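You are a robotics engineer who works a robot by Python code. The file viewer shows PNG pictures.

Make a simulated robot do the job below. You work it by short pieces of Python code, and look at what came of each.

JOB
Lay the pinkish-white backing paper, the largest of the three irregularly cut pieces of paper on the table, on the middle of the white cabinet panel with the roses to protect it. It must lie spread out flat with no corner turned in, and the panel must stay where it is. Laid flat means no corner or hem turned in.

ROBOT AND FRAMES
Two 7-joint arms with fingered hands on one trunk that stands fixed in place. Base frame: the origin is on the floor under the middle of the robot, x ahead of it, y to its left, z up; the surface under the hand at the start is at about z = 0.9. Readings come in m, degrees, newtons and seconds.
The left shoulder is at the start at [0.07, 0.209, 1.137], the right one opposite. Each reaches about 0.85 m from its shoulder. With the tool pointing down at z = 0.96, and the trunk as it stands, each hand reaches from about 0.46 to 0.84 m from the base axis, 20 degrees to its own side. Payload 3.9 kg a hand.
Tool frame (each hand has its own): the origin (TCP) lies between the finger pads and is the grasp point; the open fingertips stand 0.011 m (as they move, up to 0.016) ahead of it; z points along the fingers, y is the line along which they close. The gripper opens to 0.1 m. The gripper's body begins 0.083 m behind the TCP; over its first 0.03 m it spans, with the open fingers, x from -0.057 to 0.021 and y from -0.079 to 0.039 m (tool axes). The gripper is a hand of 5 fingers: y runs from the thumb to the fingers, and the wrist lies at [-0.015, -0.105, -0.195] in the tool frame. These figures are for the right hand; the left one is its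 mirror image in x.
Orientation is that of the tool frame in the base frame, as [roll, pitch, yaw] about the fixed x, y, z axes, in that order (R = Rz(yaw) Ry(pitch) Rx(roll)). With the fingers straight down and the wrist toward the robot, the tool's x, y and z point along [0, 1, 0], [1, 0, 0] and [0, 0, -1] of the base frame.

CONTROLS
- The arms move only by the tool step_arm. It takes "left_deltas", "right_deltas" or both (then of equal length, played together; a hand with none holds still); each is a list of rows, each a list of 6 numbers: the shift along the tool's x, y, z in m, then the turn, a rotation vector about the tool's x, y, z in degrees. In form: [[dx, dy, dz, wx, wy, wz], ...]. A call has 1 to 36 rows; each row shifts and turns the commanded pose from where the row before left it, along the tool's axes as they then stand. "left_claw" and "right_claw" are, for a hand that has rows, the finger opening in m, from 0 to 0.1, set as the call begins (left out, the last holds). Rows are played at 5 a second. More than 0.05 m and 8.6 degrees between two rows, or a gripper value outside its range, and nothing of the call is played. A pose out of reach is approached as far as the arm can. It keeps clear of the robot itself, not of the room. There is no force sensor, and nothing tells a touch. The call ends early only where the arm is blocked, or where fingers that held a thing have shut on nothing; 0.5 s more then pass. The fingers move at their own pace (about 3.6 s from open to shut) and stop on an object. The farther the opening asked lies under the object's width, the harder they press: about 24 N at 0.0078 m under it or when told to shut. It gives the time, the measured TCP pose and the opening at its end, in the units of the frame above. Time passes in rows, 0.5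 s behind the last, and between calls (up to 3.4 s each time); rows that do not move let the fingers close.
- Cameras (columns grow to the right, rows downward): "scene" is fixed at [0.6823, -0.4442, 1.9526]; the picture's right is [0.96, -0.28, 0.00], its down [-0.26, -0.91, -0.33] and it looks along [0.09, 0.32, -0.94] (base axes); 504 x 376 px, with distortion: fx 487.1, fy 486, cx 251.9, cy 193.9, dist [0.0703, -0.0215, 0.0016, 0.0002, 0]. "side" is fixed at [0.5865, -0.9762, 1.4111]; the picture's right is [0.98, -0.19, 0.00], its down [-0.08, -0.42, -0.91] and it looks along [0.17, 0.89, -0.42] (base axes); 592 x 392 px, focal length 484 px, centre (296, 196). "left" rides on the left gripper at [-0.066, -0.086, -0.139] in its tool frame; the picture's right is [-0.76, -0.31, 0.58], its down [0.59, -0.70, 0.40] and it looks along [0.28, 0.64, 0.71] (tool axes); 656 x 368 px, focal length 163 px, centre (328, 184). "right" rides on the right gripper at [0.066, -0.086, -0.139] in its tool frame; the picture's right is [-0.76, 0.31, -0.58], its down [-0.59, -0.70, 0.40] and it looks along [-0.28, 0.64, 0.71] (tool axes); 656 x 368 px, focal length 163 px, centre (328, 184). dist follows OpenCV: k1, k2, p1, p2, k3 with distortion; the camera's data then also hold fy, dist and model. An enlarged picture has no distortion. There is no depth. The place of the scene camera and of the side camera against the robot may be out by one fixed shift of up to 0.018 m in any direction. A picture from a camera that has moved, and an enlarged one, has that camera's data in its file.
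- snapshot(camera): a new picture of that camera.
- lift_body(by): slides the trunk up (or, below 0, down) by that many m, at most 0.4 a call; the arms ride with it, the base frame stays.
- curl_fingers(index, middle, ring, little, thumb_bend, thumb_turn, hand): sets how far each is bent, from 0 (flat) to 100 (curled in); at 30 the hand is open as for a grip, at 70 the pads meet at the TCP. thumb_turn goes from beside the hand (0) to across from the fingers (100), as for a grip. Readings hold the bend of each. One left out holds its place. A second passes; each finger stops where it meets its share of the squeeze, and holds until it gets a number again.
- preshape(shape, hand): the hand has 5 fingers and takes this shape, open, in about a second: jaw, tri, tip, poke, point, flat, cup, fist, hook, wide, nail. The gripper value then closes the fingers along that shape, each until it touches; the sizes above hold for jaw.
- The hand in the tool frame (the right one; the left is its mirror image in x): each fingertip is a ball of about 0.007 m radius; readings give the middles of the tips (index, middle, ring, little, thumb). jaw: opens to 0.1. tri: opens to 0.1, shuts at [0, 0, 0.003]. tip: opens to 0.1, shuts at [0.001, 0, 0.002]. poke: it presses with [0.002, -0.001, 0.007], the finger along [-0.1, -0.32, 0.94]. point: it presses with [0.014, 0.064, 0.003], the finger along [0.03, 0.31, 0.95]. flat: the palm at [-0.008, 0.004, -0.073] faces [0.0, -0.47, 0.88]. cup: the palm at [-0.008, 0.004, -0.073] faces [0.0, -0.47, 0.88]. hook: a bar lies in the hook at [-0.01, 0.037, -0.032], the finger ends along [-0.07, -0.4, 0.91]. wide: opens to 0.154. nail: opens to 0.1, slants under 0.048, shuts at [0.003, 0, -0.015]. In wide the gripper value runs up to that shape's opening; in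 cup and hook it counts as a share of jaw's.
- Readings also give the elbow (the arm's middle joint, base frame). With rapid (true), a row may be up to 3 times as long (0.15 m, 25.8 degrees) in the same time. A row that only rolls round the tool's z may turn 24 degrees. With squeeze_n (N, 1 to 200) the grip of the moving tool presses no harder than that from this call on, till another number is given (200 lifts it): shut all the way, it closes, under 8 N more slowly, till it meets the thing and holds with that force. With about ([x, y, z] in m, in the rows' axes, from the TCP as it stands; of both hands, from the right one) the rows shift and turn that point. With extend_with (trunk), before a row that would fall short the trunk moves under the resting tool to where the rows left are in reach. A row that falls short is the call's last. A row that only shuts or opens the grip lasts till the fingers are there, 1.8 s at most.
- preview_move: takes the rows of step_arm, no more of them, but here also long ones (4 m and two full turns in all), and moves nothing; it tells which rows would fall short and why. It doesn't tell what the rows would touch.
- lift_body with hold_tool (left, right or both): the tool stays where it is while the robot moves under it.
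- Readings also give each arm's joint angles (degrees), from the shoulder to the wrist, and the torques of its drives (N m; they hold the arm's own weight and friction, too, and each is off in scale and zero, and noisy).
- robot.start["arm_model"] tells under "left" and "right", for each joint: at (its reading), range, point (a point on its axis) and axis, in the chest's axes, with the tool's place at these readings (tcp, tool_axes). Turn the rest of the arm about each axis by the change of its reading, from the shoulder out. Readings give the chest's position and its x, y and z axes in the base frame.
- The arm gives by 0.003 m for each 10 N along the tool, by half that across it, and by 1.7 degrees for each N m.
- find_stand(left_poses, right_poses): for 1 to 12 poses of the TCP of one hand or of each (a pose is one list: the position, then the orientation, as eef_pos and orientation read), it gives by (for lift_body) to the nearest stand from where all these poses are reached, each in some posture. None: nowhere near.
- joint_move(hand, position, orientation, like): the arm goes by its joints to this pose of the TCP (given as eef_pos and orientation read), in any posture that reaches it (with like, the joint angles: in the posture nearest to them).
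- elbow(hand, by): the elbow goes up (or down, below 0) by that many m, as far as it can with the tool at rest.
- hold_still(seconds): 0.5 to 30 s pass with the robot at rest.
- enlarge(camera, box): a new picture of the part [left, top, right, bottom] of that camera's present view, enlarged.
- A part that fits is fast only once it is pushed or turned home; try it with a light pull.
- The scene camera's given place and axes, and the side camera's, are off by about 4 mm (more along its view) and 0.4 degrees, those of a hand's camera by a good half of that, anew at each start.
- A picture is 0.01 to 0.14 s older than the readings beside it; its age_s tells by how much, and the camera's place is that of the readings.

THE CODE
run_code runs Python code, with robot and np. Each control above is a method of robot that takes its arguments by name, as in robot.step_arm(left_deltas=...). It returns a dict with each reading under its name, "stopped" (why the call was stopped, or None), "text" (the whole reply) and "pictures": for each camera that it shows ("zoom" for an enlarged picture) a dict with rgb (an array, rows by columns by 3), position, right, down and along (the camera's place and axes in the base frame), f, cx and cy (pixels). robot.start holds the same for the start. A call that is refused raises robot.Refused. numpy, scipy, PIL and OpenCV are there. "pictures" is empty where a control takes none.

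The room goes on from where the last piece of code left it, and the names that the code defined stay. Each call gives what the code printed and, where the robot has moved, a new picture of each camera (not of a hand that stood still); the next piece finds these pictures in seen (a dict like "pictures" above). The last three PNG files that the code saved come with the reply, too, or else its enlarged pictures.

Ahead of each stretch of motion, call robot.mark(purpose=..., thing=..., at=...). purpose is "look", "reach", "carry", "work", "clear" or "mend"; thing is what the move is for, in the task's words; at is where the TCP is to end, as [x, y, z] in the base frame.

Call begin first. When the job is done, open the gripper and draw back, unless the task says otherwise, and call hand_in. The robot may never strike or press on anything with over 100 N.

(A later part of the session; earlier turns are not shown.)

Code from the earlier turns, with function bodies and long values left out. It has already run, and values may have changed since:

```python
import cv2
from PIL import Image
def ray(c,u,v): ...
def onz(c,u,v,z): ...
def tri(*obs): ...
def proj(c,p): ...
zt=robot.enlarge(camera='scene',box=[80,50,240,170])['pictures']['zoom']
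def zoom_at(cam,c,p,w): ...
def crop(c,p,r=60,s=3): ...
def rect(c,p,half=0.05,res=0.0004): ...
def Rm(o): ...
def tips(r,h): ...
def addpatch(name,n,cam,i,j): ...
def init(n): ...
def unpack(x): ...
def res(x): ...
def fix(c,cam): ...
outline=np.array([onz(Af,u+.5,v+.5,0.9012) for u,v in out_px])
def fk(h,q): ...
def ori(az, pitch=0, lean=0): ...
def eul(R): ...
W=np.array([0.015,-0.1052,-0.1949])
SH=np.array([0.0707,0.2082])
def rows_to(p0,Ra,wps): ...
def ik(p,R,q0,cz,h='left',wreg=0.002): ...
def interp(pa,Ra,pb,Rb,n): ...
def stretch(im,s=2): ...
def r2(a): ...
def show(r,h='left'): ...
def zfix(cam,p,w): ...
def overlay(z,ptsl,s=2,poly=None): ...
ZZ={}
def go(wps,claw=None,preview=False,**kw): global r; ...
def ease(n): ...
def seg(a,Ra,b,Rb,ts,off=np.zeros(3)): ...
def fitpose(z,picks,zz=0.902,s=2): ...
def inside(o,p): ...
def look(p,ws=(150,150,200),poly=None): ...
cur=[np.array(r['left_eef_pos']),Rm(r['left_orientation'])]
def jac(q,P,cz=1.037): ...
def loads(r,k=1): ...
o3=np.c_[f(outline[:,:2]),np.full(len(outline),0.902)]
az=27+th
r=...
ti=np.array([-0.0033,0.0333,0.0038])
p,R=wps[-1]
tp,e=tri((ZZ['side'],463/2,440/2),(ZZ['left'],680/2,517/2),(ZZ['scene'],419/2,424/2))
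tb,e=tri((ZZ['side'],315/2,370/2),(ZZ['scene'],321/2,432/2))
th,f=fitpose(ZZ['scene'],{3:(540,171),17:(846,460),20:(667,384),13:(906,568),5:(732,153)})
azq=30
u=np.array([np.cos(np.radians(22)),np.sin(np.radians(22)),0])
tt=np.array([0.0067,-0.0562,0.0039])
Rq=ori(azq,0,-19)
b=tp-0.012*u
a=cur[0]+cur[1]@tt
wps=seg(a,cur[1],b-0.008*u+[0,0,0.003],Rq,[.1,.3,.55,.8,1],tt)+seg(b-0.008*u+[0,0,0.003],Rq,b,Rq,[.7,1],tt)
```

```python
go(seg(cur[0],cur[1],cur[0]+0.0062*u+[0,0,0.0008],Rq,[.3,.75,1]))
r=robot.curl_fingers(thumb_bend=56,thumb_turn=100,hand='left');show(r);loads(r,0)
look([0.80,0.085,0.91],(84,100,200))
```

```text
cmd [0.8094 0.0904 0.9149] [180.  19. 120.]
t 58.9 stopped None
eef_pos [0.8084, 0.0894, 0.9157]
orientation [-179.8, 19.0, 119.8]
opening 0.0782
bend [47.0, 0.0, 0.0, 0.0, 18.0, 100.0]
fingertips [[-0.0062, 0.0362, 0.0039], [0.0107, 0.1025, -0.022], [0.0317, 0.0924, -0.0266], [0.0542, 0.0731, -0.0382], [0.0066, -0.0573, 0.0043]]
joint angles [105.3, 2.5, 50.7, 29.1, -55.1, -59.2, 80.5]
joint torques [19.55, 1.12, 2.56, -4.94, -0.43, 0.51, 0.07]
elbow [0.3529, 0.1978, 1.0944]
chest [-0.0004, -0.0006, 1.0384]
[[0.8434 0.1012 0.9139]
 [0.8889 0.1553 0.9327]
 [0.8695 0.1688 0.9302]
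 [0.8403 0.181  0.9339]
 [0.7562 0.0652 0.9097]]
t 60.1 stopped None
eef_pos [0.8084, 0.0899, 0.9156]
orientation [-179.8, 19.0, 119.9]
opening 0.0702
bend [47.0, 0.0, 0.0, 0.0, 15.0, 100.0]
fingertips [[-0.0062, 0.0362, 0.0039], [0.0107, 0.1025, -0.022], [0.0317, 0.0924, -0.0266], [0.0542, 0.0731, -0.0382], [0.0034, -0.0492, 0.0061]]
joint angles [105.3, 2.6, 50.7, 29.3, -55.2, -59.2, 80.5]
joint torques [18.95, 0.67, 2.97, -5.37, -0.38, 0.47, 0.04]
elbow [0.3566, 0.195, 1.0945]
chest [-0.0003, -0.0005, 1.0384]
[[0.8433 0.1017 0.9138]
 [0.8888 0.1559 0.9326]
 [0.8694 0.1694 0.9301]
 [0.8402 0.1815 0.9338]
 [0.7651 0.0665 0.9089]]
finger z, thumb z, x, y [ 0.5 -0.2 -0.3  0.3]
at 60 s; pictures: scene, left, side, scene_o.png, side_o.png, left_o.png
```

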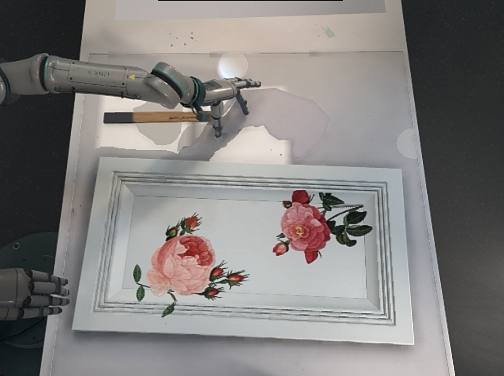

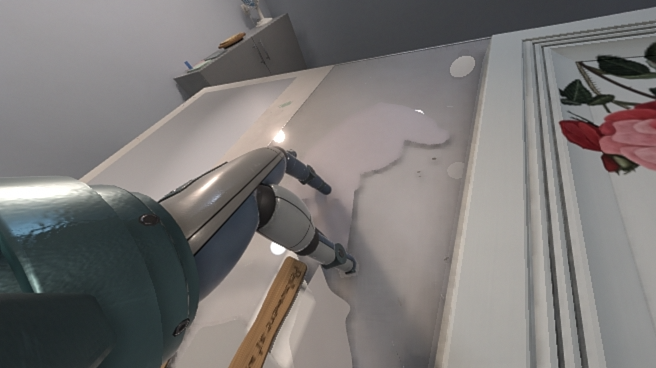

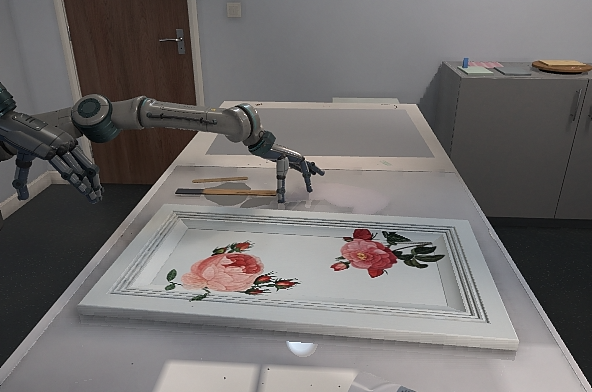

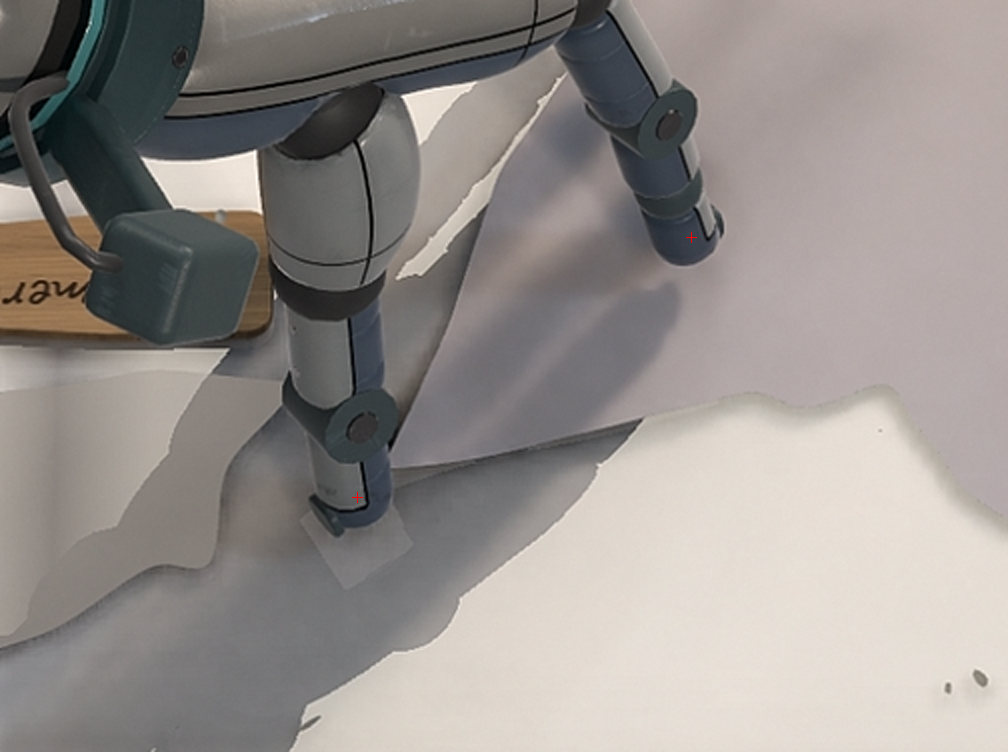

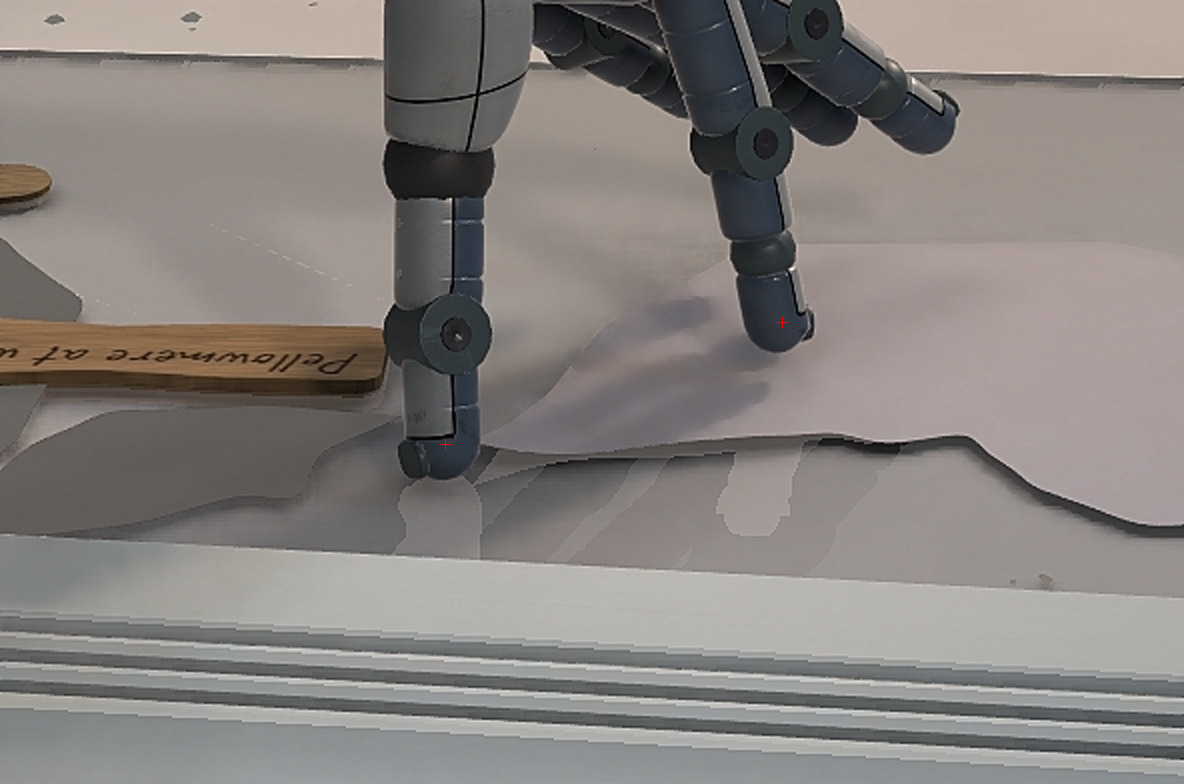

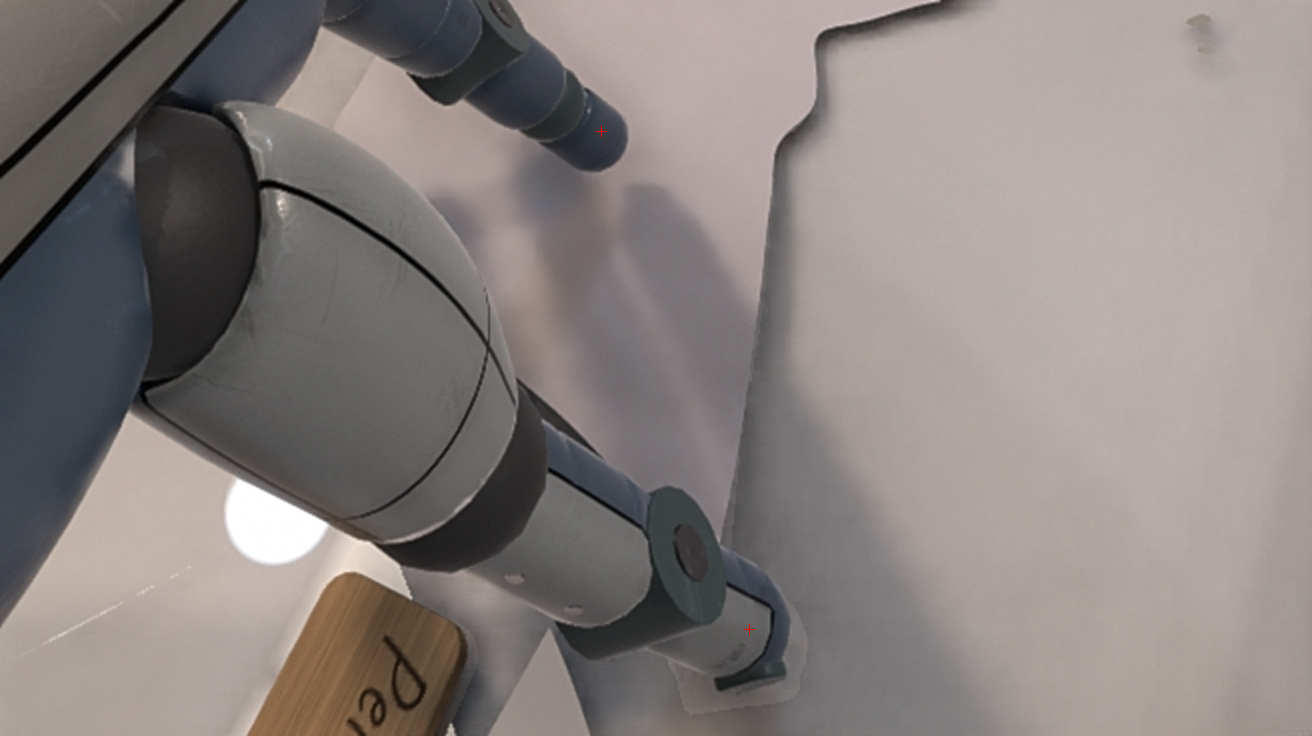

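```python
r=robot.curl_fingers(thumb_bend=15,hand='left');show(r)
look([0.785,0.08,0.91],(84,100,200))
```

```text
t 61.0 stopped None
eef_pos [0.8085, 0.0898, 0.9155]
orientation [-179.8, 19.0, 119.9]
opening 0.0896
bend [47.0, 0.0, 0.0, 0.0, 22.0, 97.0]
fingertips [[-0.0062, 0.0362, 0.0039], [0.0107, 0.1025, -0.022], [0.0317, 0.0924, -0.0266], [0.0542, 0.0731, -0.0382], [0.0006, -0.0689, 0.0017]]
joint angles [105.3, 2.6, 50.7, 29.3, -55.2, -59.1, 80.6]
joint torques [19.24, 0.35, 2.96, -5.22, -0.37, 0.44, 0.03]
elbow [0.3566, 0.195, 1.0945]
chest [-0.0003, -0.0005, 1.0384]
[[0.8434 0.1016 0.9137]
 [0.8889 0.1558 0.9325]
 [0.8695 0.1693 0.93  ]
 [0.8403 0.1814 0.9337]
 [0.7487 0.0555 0.9139]]
at 61 s; pictures: scene, left, side, scene_o.png, side_o.png, left_o.png
```

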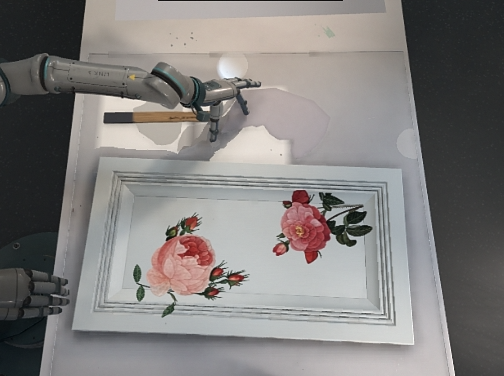

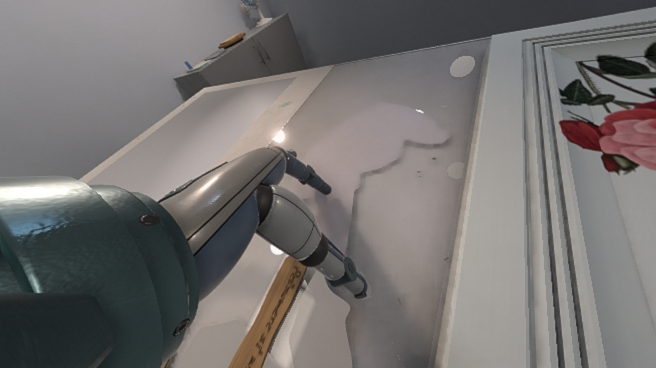

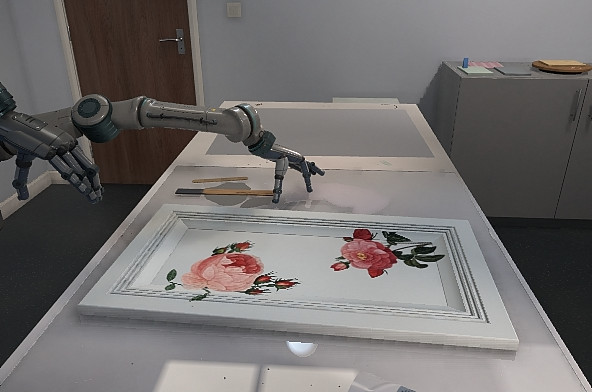

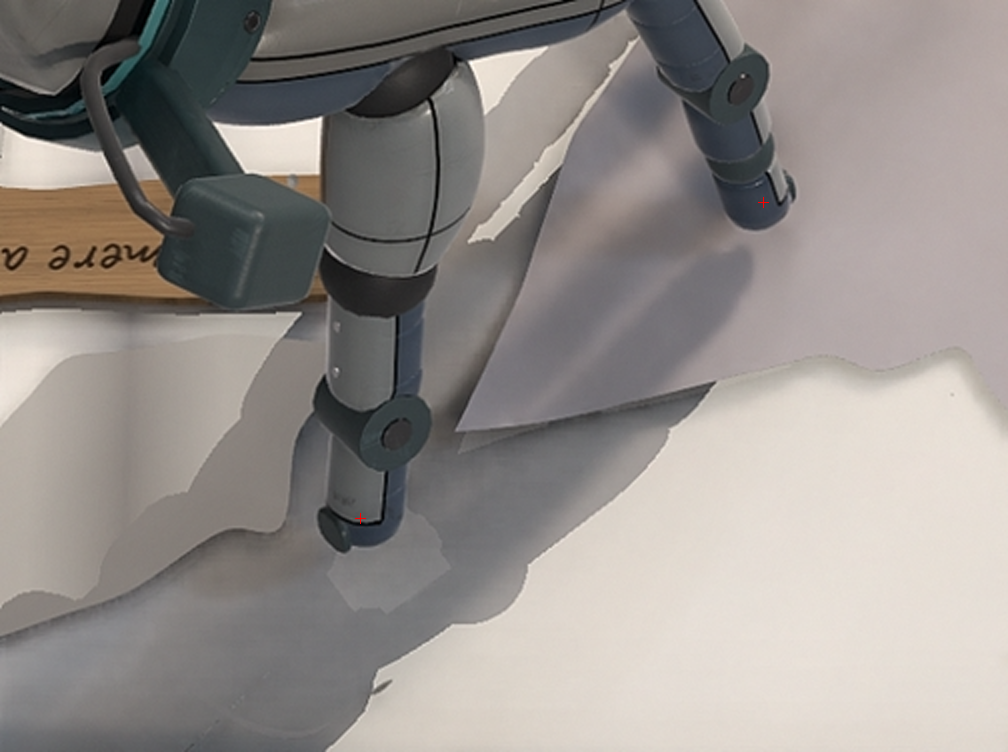

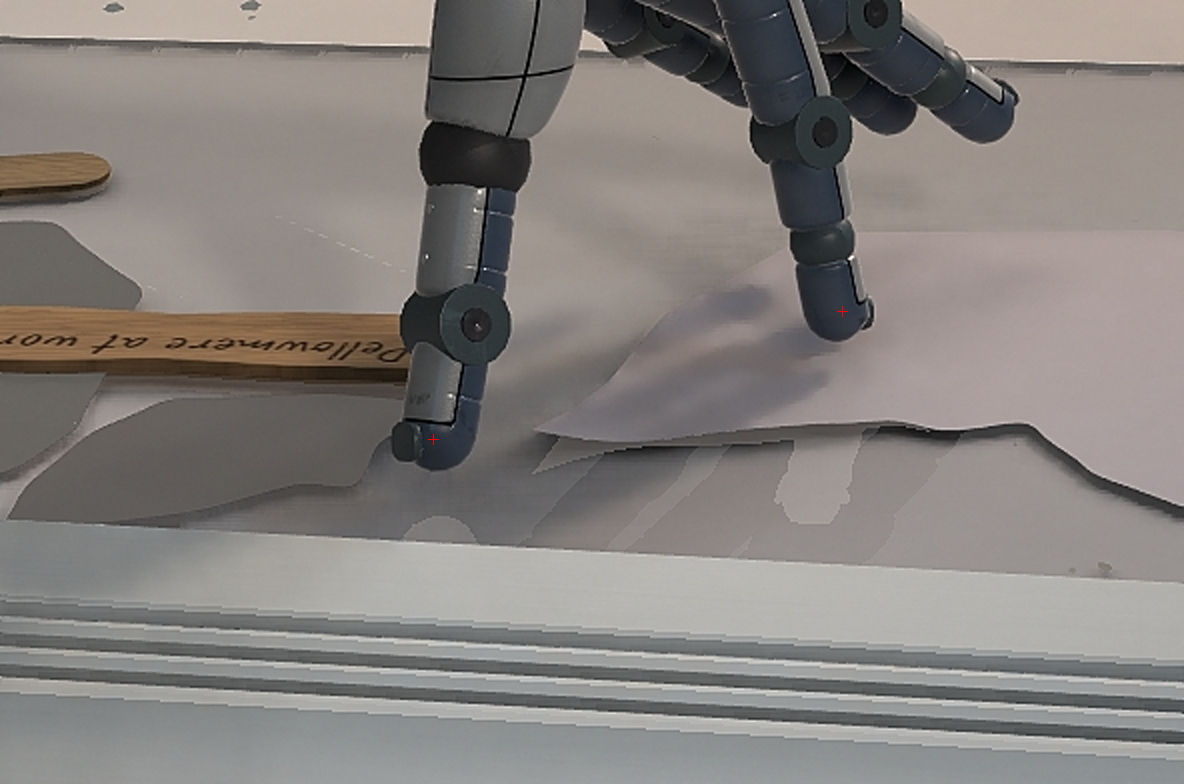

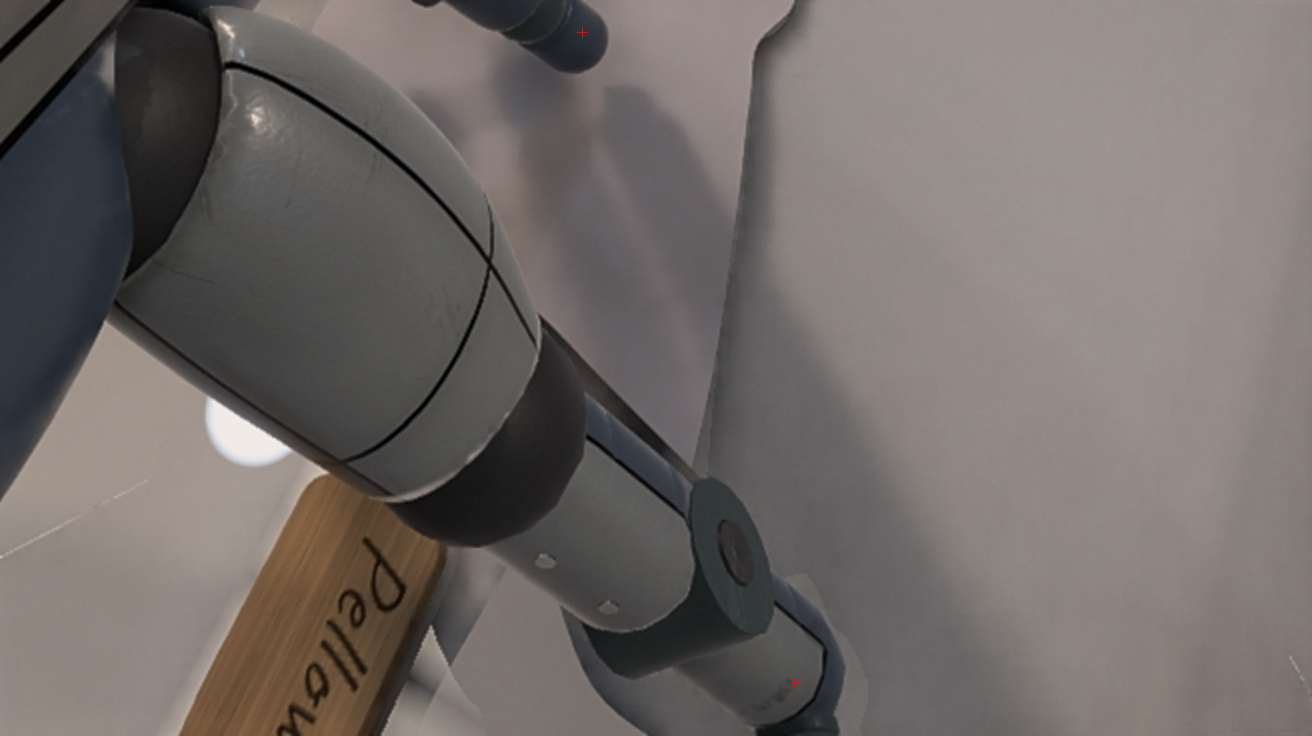

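```python
tp,e=tri((ZZ['side'],533/2,431/2),(ZZ['scene'],456/2,431/2));print(tp,e)
tb,e=tri((ZZ['side'],440/2,432/2),(ZZ['scene'],366/2,510/2));print('thumb seen',tb,e)
tt=cur[1].T@(tb-cur[0]);print(tt)
u=np.array([np.cos(np.radians(24)),np.sin(np.radians(24)),0]);Rq=ori(30,1.5,-26)
b=tp-0.0082*u;b[2]=0.9068;print(b,b-Rq@tt,np.linalg.norm((b-Rq@tt+Rq@W)[:2]-SH))
b0=b-0.006*u
wps=seg(tb,cur[1],b0,Rq,[.15,.45,.8,1],tt)+seg(b0,Rq,b,Rq,[.35,.7,1],tt)
go(wps);loads(r,0)
look([0.80,0.085,0.91],(84,100,0))
```

```text
[0.7721 0.0732 0.9055] [0.0001, 0.0001]
thumb seen [0.7502 0.0565 0.9151] [0.0, 0.0]
[ 0.0002 -0.0682 -0.0003]
[0.7646 0.0698 0.9068] [0.8237 0.1037 0.9084] 0.6131235240988475
cmd [0.8237 0.1037 0.9084] [178.3  26.  119.3]
t 62.9 stopped None
eef_pos [0.8231, 0.1028, 0.9085]
orientation [178.2, 25.9, 119.0]
opening 0.0924
bend [47.0, 0.0, 0.0, 0.0, 21.0, 98.0]
fingertips [[-0.0062, 0.0362, 0.0039], [0.0107, 0.1025, -0.022], [0.0317, 0.0924, -0.0266], [0.0542, 0.0731, -0.0382], [-0.0009, -0.0707, -0.0017]]
joint angles [105.4, 7.0, 49.4, 34.3, -58.0, -48.0, 80.7]
joint torques [18.99, 0.18, 3.73, -5.28, -0.22, 0.46, -0.02]
elbow [0.3508, 0.2229, 1.0952]
chest [-0.0004, -0.0004, 1.0384]
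[[0.8581 0.1145 0.9087]
 [0.9021 0.1702 0.9265]
 [0.8831 0.1834 0.9212]
 [0.8537 0.1957 0.9212]
 [0.7618 0.0676 0.9084]]
finger z, thumb z, x, y [-0.4  0.1  1.3  0.8]
at 63 s; pictures: scene, left, side, scene_o.png, side_o.png
```

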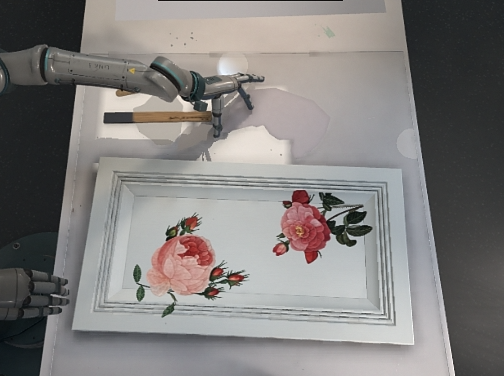

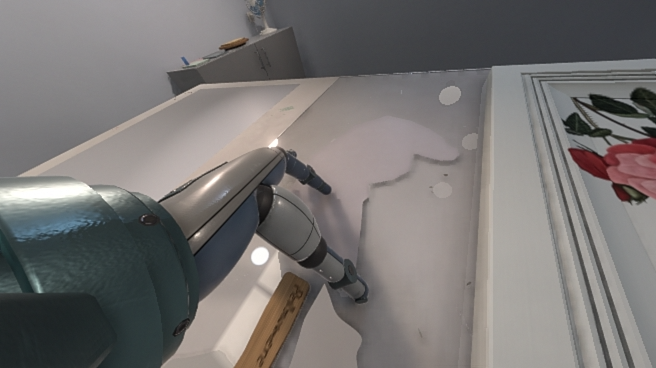

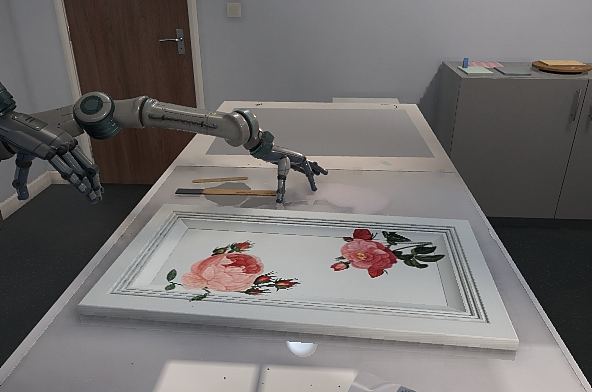

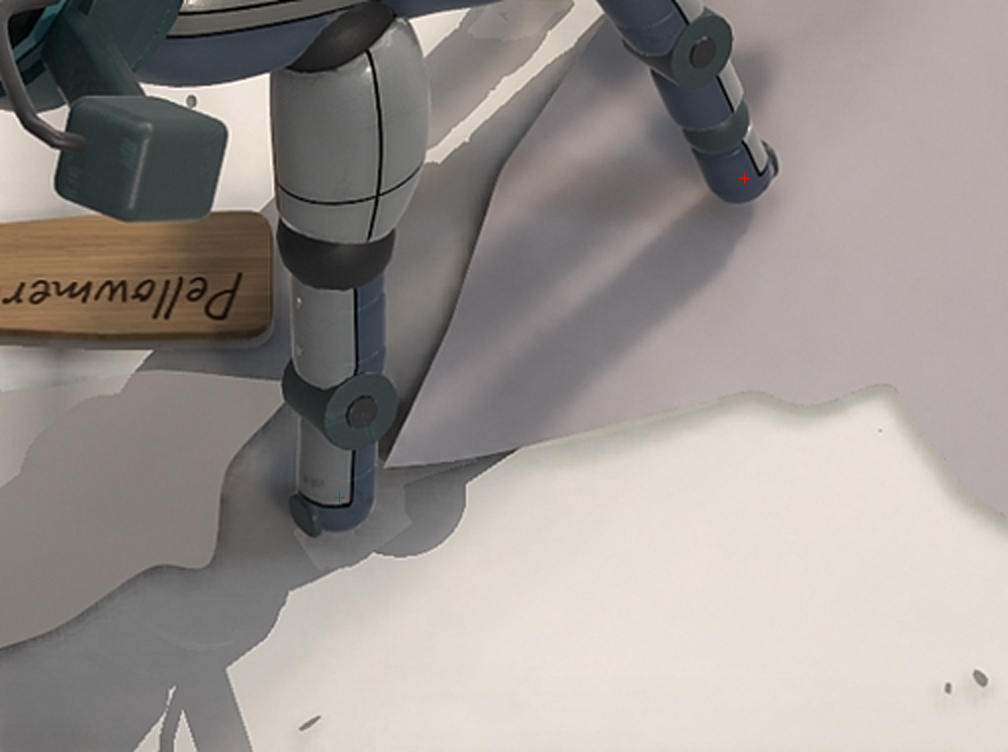

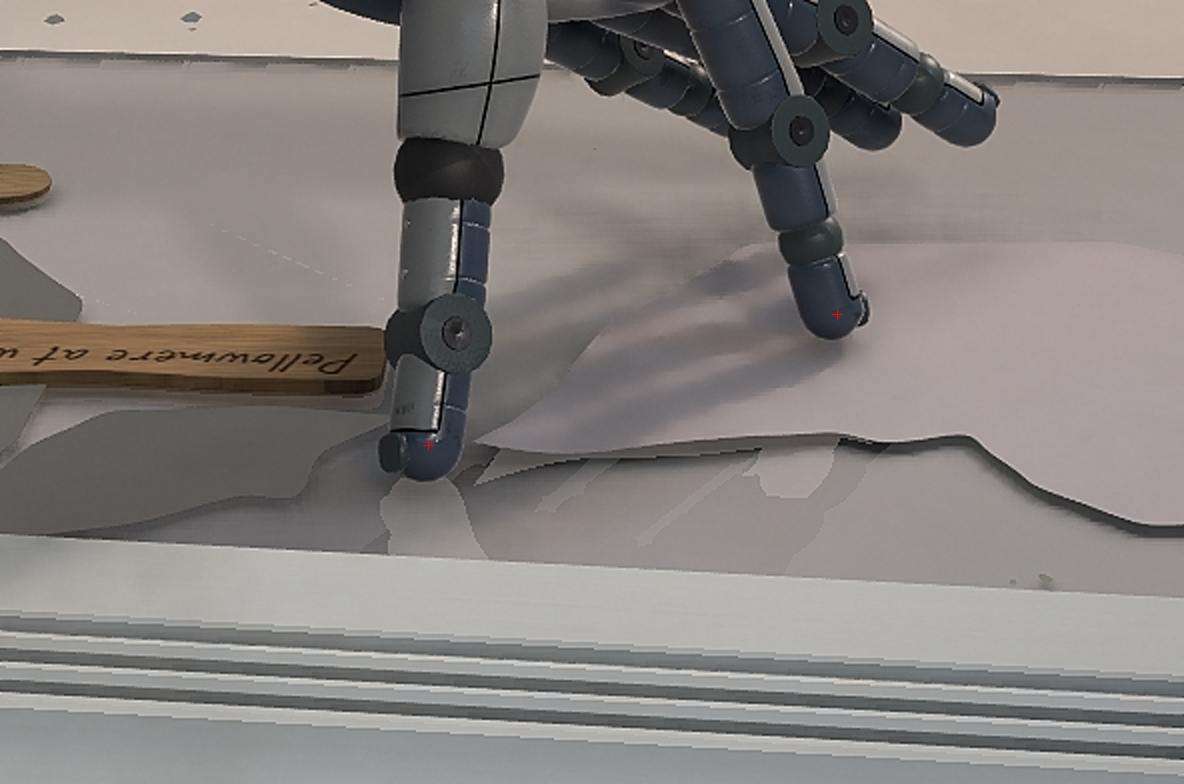

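```python
a=cur[0]+cur[1]@tt
go(seg(a,cur[1],a+0.003*u+[0,0,0.0003],ori(30,3.5,-25),[.5,1],tt))
r=robot.curl_fingers(thumb_bend=70,hand='left');show(r);loads(r,0)
look([0.81,0.09,0.91],(84,100,200))
```

```text
cmd [0.8264 0.1048 0.9111] [176.1  25.  118.4]
t 63.7 stopped None
eef_pos [0.8262, 0.1038, 0.912]
orientation [176.0, 24.9, 118.1]
opening 0.091
bend [47.0, 0.0, 0.0, 0.0, 24.0, 96.0]
fingertips [[-0.0062, 0.0362, 0.0039], [0.0107, 0.1025, -0.022], [0.0317, 0.0924, -0.0266], [0.0542, 0.0731, -0.0382], [-0.0015, -0.0699, 0.0002]]
joint angles [105.9, 6.4, 47.9, 34.4, -59.6, -47.1, 81.5]
joint torques [19.33, 0.71, 3.37, -5.15, -0.3, 0.41, 0.0]
elbow [0.3517, 0.2171, 1.0952]
chest [-0.0004, -0.0004, 1.0384]
[[0.8612 0.1155 0.9134]
 [0.9047 0.1706 0.9339]
 [0.8858 0.184  0.9286]
 [0.8565 0.1963 0.9284]
 [0.7663 0.0679 0.908 ]]
t 65.0 stopped None
eef_pos [0.8252, 0.1038, 0.9145]
orientation [176.3, 25.1, 118.2]
opening 0.0665
bend [47.0, 0.0, 0.0, 0.0, 70.0, 100.0]
fingertips [[-0.0062, 0.0362, 0.0039], [0.0107, 0.1025, -0.022], [0.0317, 0.0924, -0.0266], [0.0542, 0.0731, -0.0382], [-0.006, -0.0458, 0.0073]]
joint angles [106.1, 6.7, 48.3, 34.5, -59.2, -47.5, 81.1]
joint torques [16.7, -0.23, 2.7, -4.3, -0.4, 0.43, 0.0]
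elbow [0.3556, 0.2216, 1.0985]
chest [0.0001, -0.0003, 1.0387]
[[0.8602 0.1155 0.9157]
 [0.9038 0.1707 0.9358]
 [0.8849 0.184  0.9305]
 [0.8555 0.1964 0.9303]
 [0.79   0.0738 0.9078]]
finger z, thumb z, x, y [ 0.7  3.1 -2.5  1.6]
at 65 s; pictures: scene, left, side, scene_o.png, side_o.png, left_o.png
```

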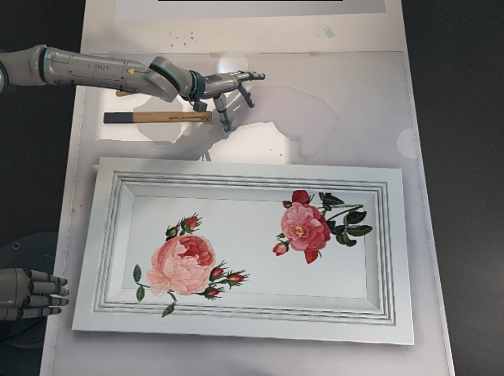

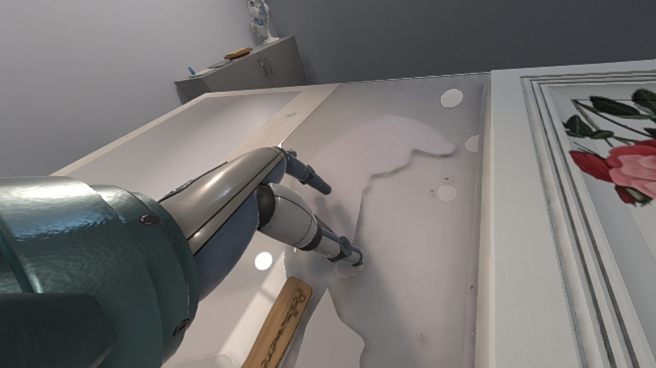

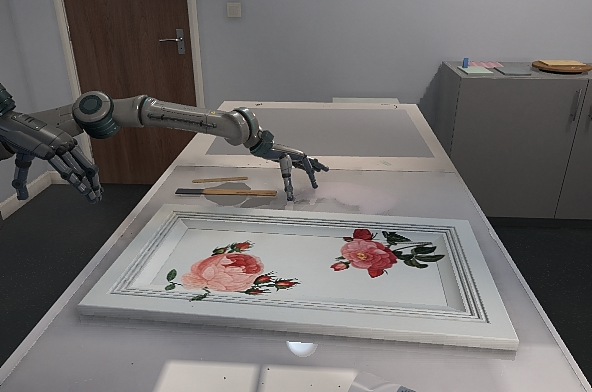

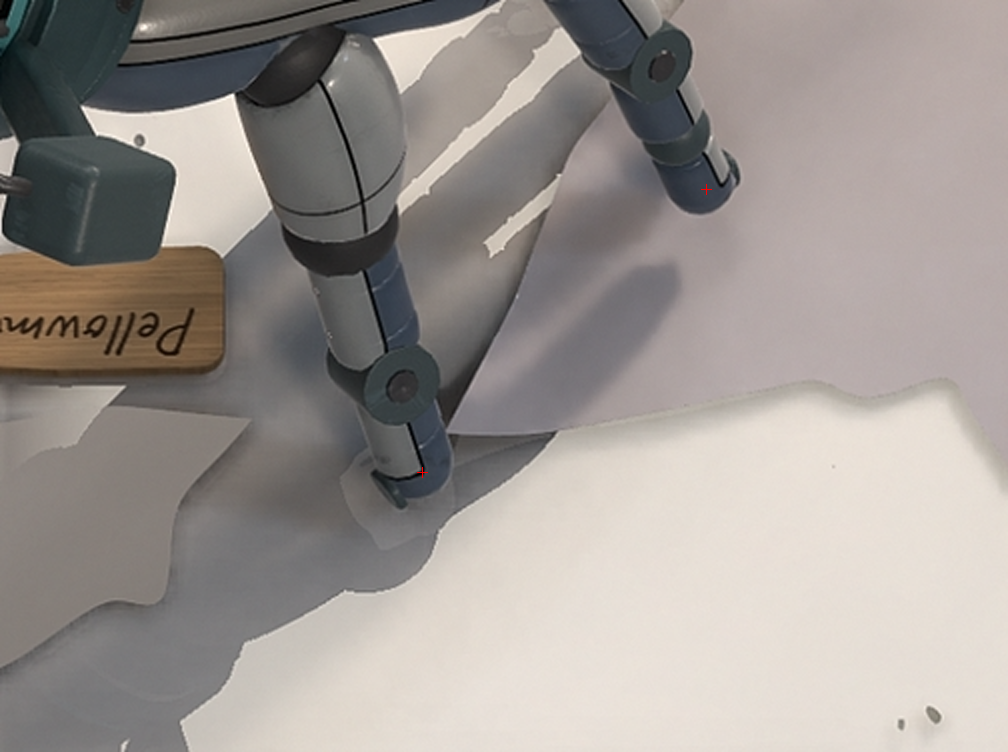

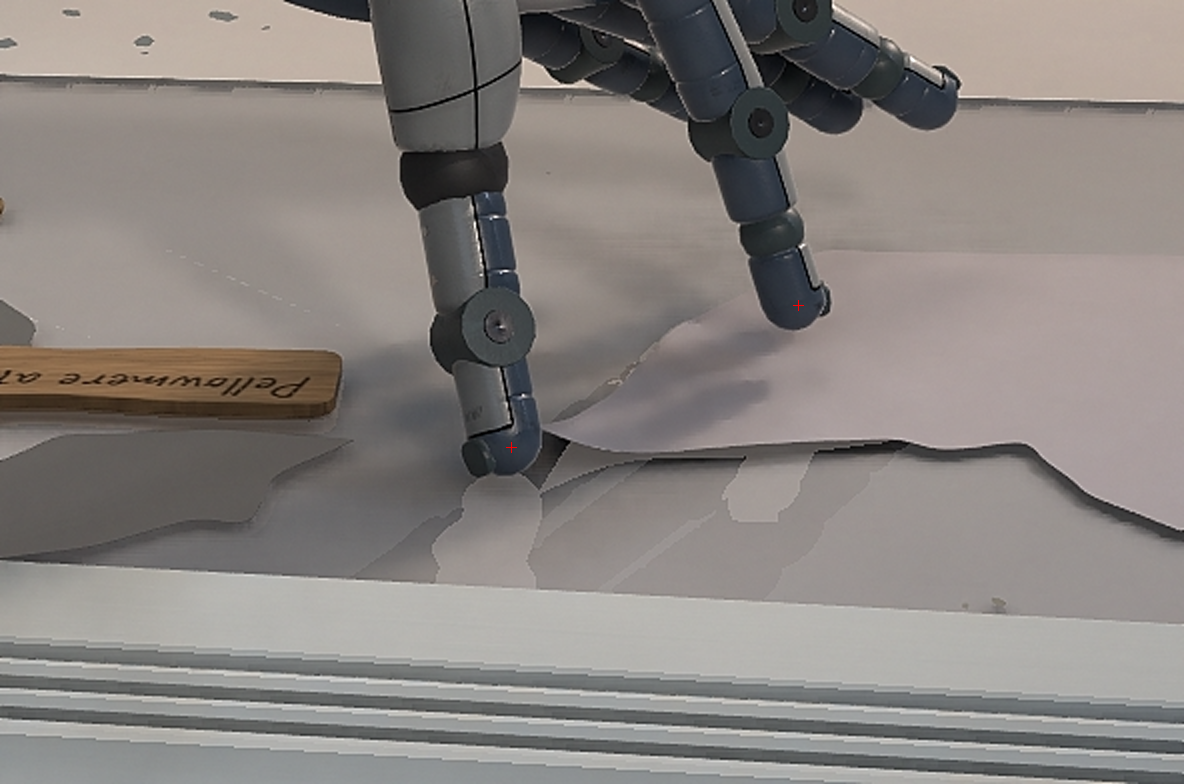

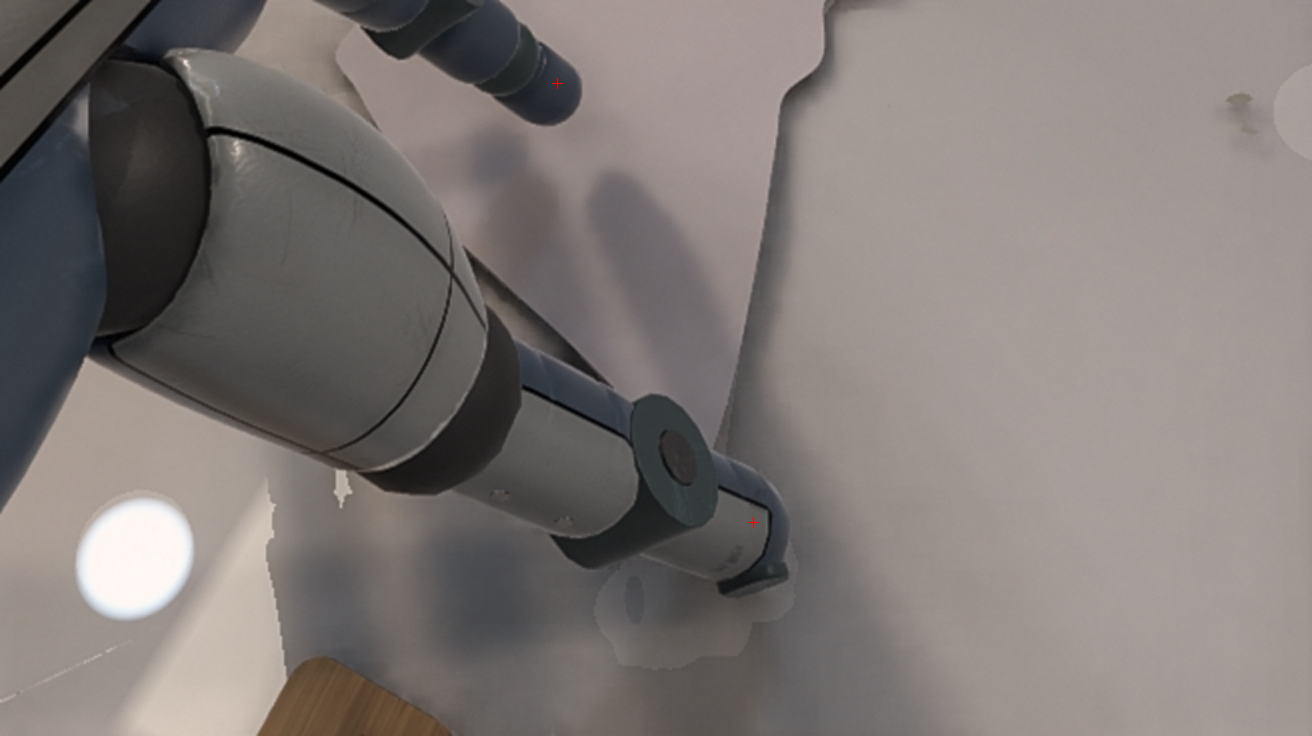

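```python
r=robot.curl_fingers(thumb_bend=84,hand='left');show(r);loads(r,0)
look([0.82,0.095,0.91],(84,100,200))
```

```text
t 66.3 stopped None
eef_pos [0.8255, 0.1048, 0.9116]
orientation [176.1, 25.0, 118.2]
opening 0.0084
bend [47.0, 0.0, 0.0, 0.0, 78.0, 77.0]
fingertips [[-0.0062, 0.0362, 0.0039], [0.0107, 0.1025, -0.022], [0.0317, 0.0924, -0.0266], [0.0542, 0.0731, -0.0382], [-0.008, 0.0134, -0.0018]]
joint angles [106.0, 6.5, 47.8, 34.7, -59.7, -47.0, 81.7]
joint torques [19.68, 0.09, 3.38, -5.55, -0.33, 0.55, -0.02]
elbow [0.3544, 0.2212, 1.0987]
chest [0.0007, 0.0015, 1.0383]
[[0.8605 0.1165 0.9129]
 [0.9039 0.1717 0.9333]
 [0.885  0.1851 0.928 ]
 [0.8557 0.1974 0.9277]
 [0.8401 0.1057 0.9174]]
finger z, thumb z, x, y [-3.9  3.   0.9  0.8]
at 66 s; pictures: scene, left, side, scene_o.png, side_o.png, left_o.png
```

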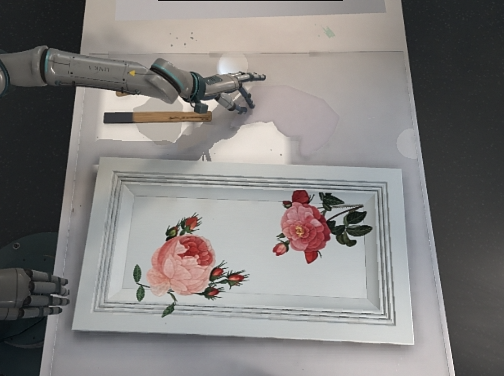

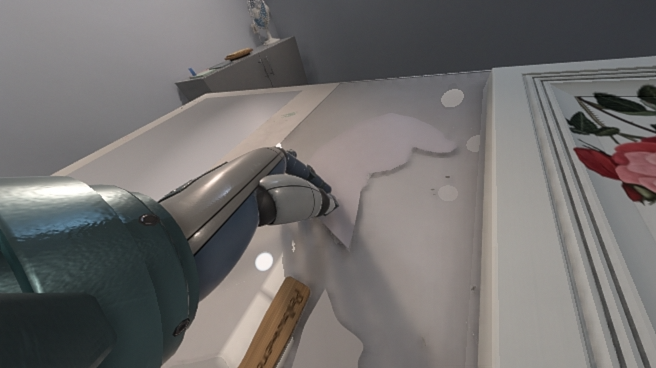

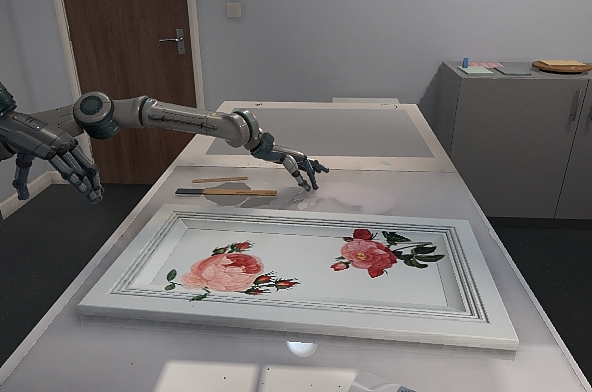

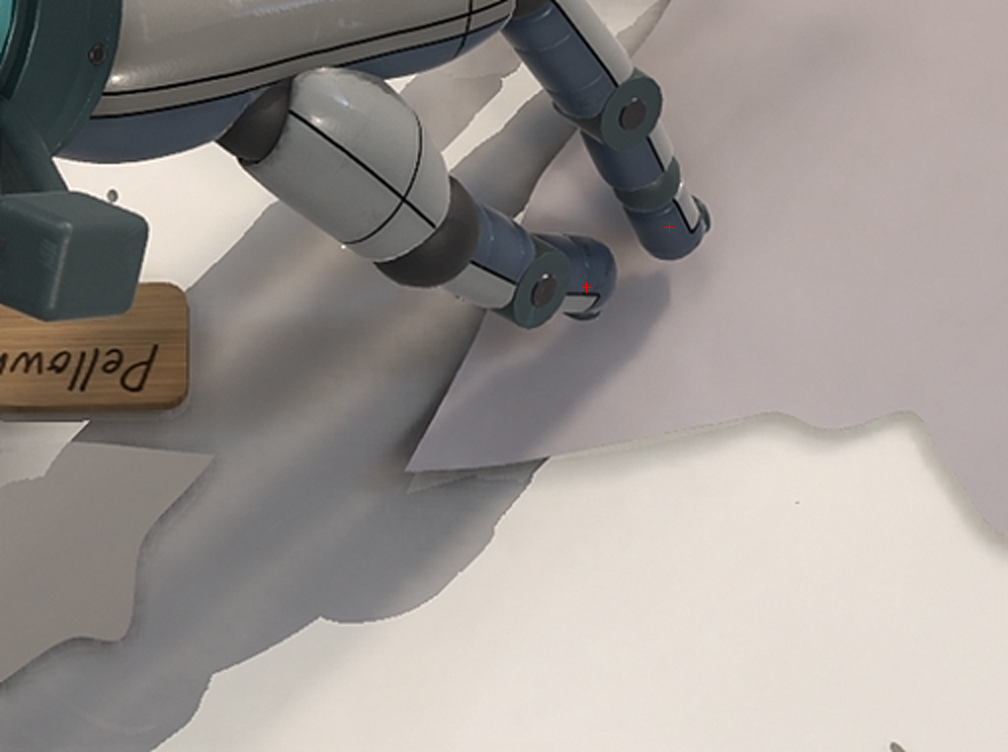

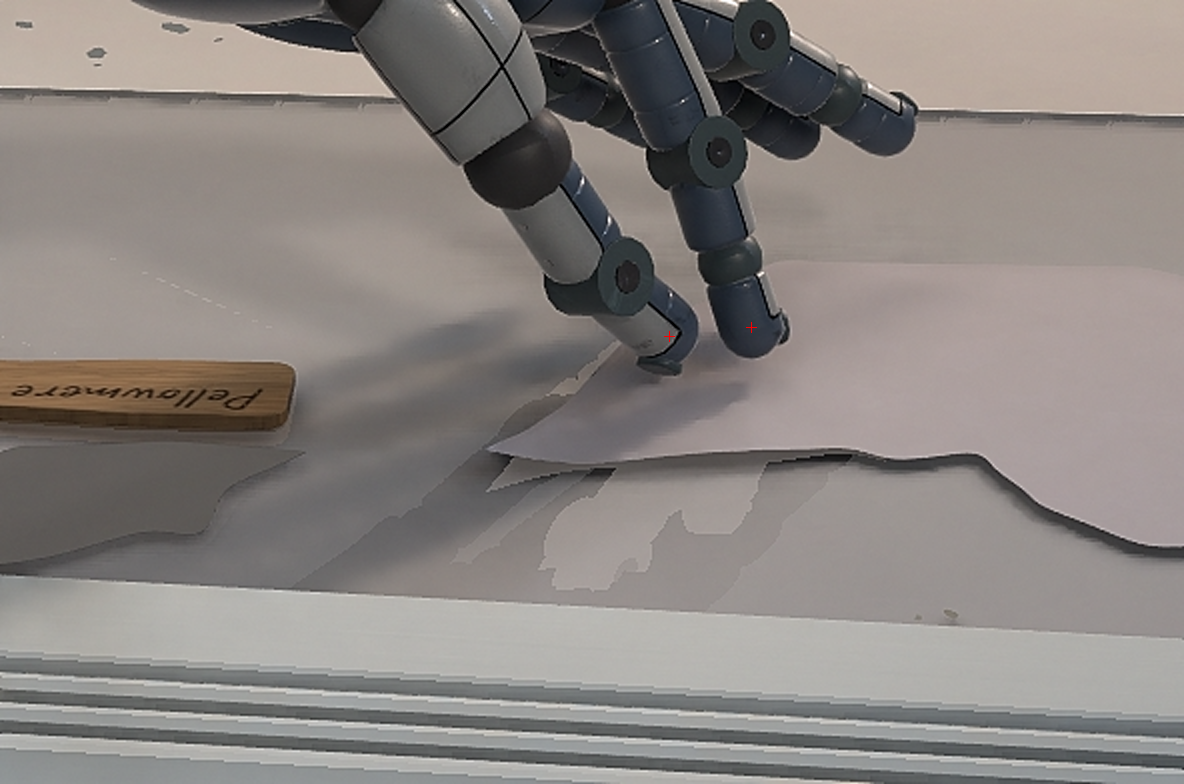

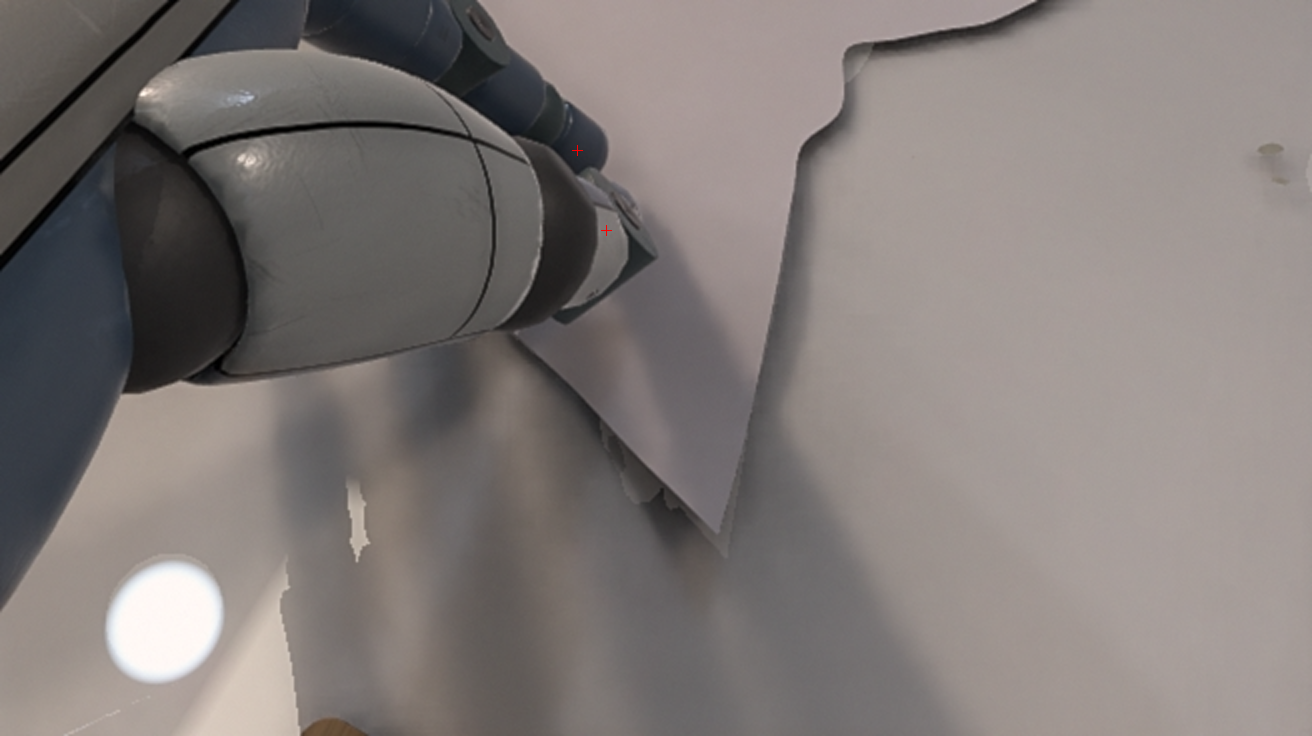

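```python
def ortho(c,p,half,res,polys=(),name='map.png'):
    im=rect(c,np.array(p),half,res).copy();n=im.shape[0]
    px=lambda x,y:(int(round(n/2+(x-p[0])/res)),int(round(n/2-(y-p[1])/res)))
    for x in np.arange(np.ceil((p[0]-half)/.05)*.05,p[0]+half,.05):
        cv2.putText(im,'%.2f'%x,(px(x,0)[0]-14,12),0,.4,(0,0,255))
        for y in np.arange(np.ceil((p[1]-half)/.05)*.05,p[1]+half,.05):
            cv2.drawMarker(im,px(x,y),(0,0,255),0,6);cv2.putText(im,'%.2f'%y,(0,px(0,y)[1]+4),0,.4,(0,0,255))
    for o in polys: cv2.polylines(im,[np.array([px(*q[:2]) for q in o])],True,(0,160,0),1)
    Image.fromarray(im).save(name)
tp,e=tri((ZZ['side'],486/2,450/2),(ZZ['scene'],405/2,470/2),(ZZ['left'],717/2,535/2));print(tp,e)
nt=onz(ZZ['scene'],907/2,411/2,0.902);d0=outline[20]-outline[0];d1=nt-tp
th=np.degrees(np.arctan2(d1[1],d1[0])-np.arctan2(d0[1],d0[0]));print(th)
def place(tip,rot): return (outline[:,:2]-outline[0,:2])@r2(rot).T+np.array(tip)[:2]
ortho(fix(zt,'scene'),[0.8,0.15,0.902],0.25,0.0005,[place(tp,th),place([0.73,0.19],-30)])
```

```text
[0.7963 0.0827 0.9054] [0.0002, 0.0004, 0.0005]
-3.161158754321938
at 66 s; pictures: map.png
```

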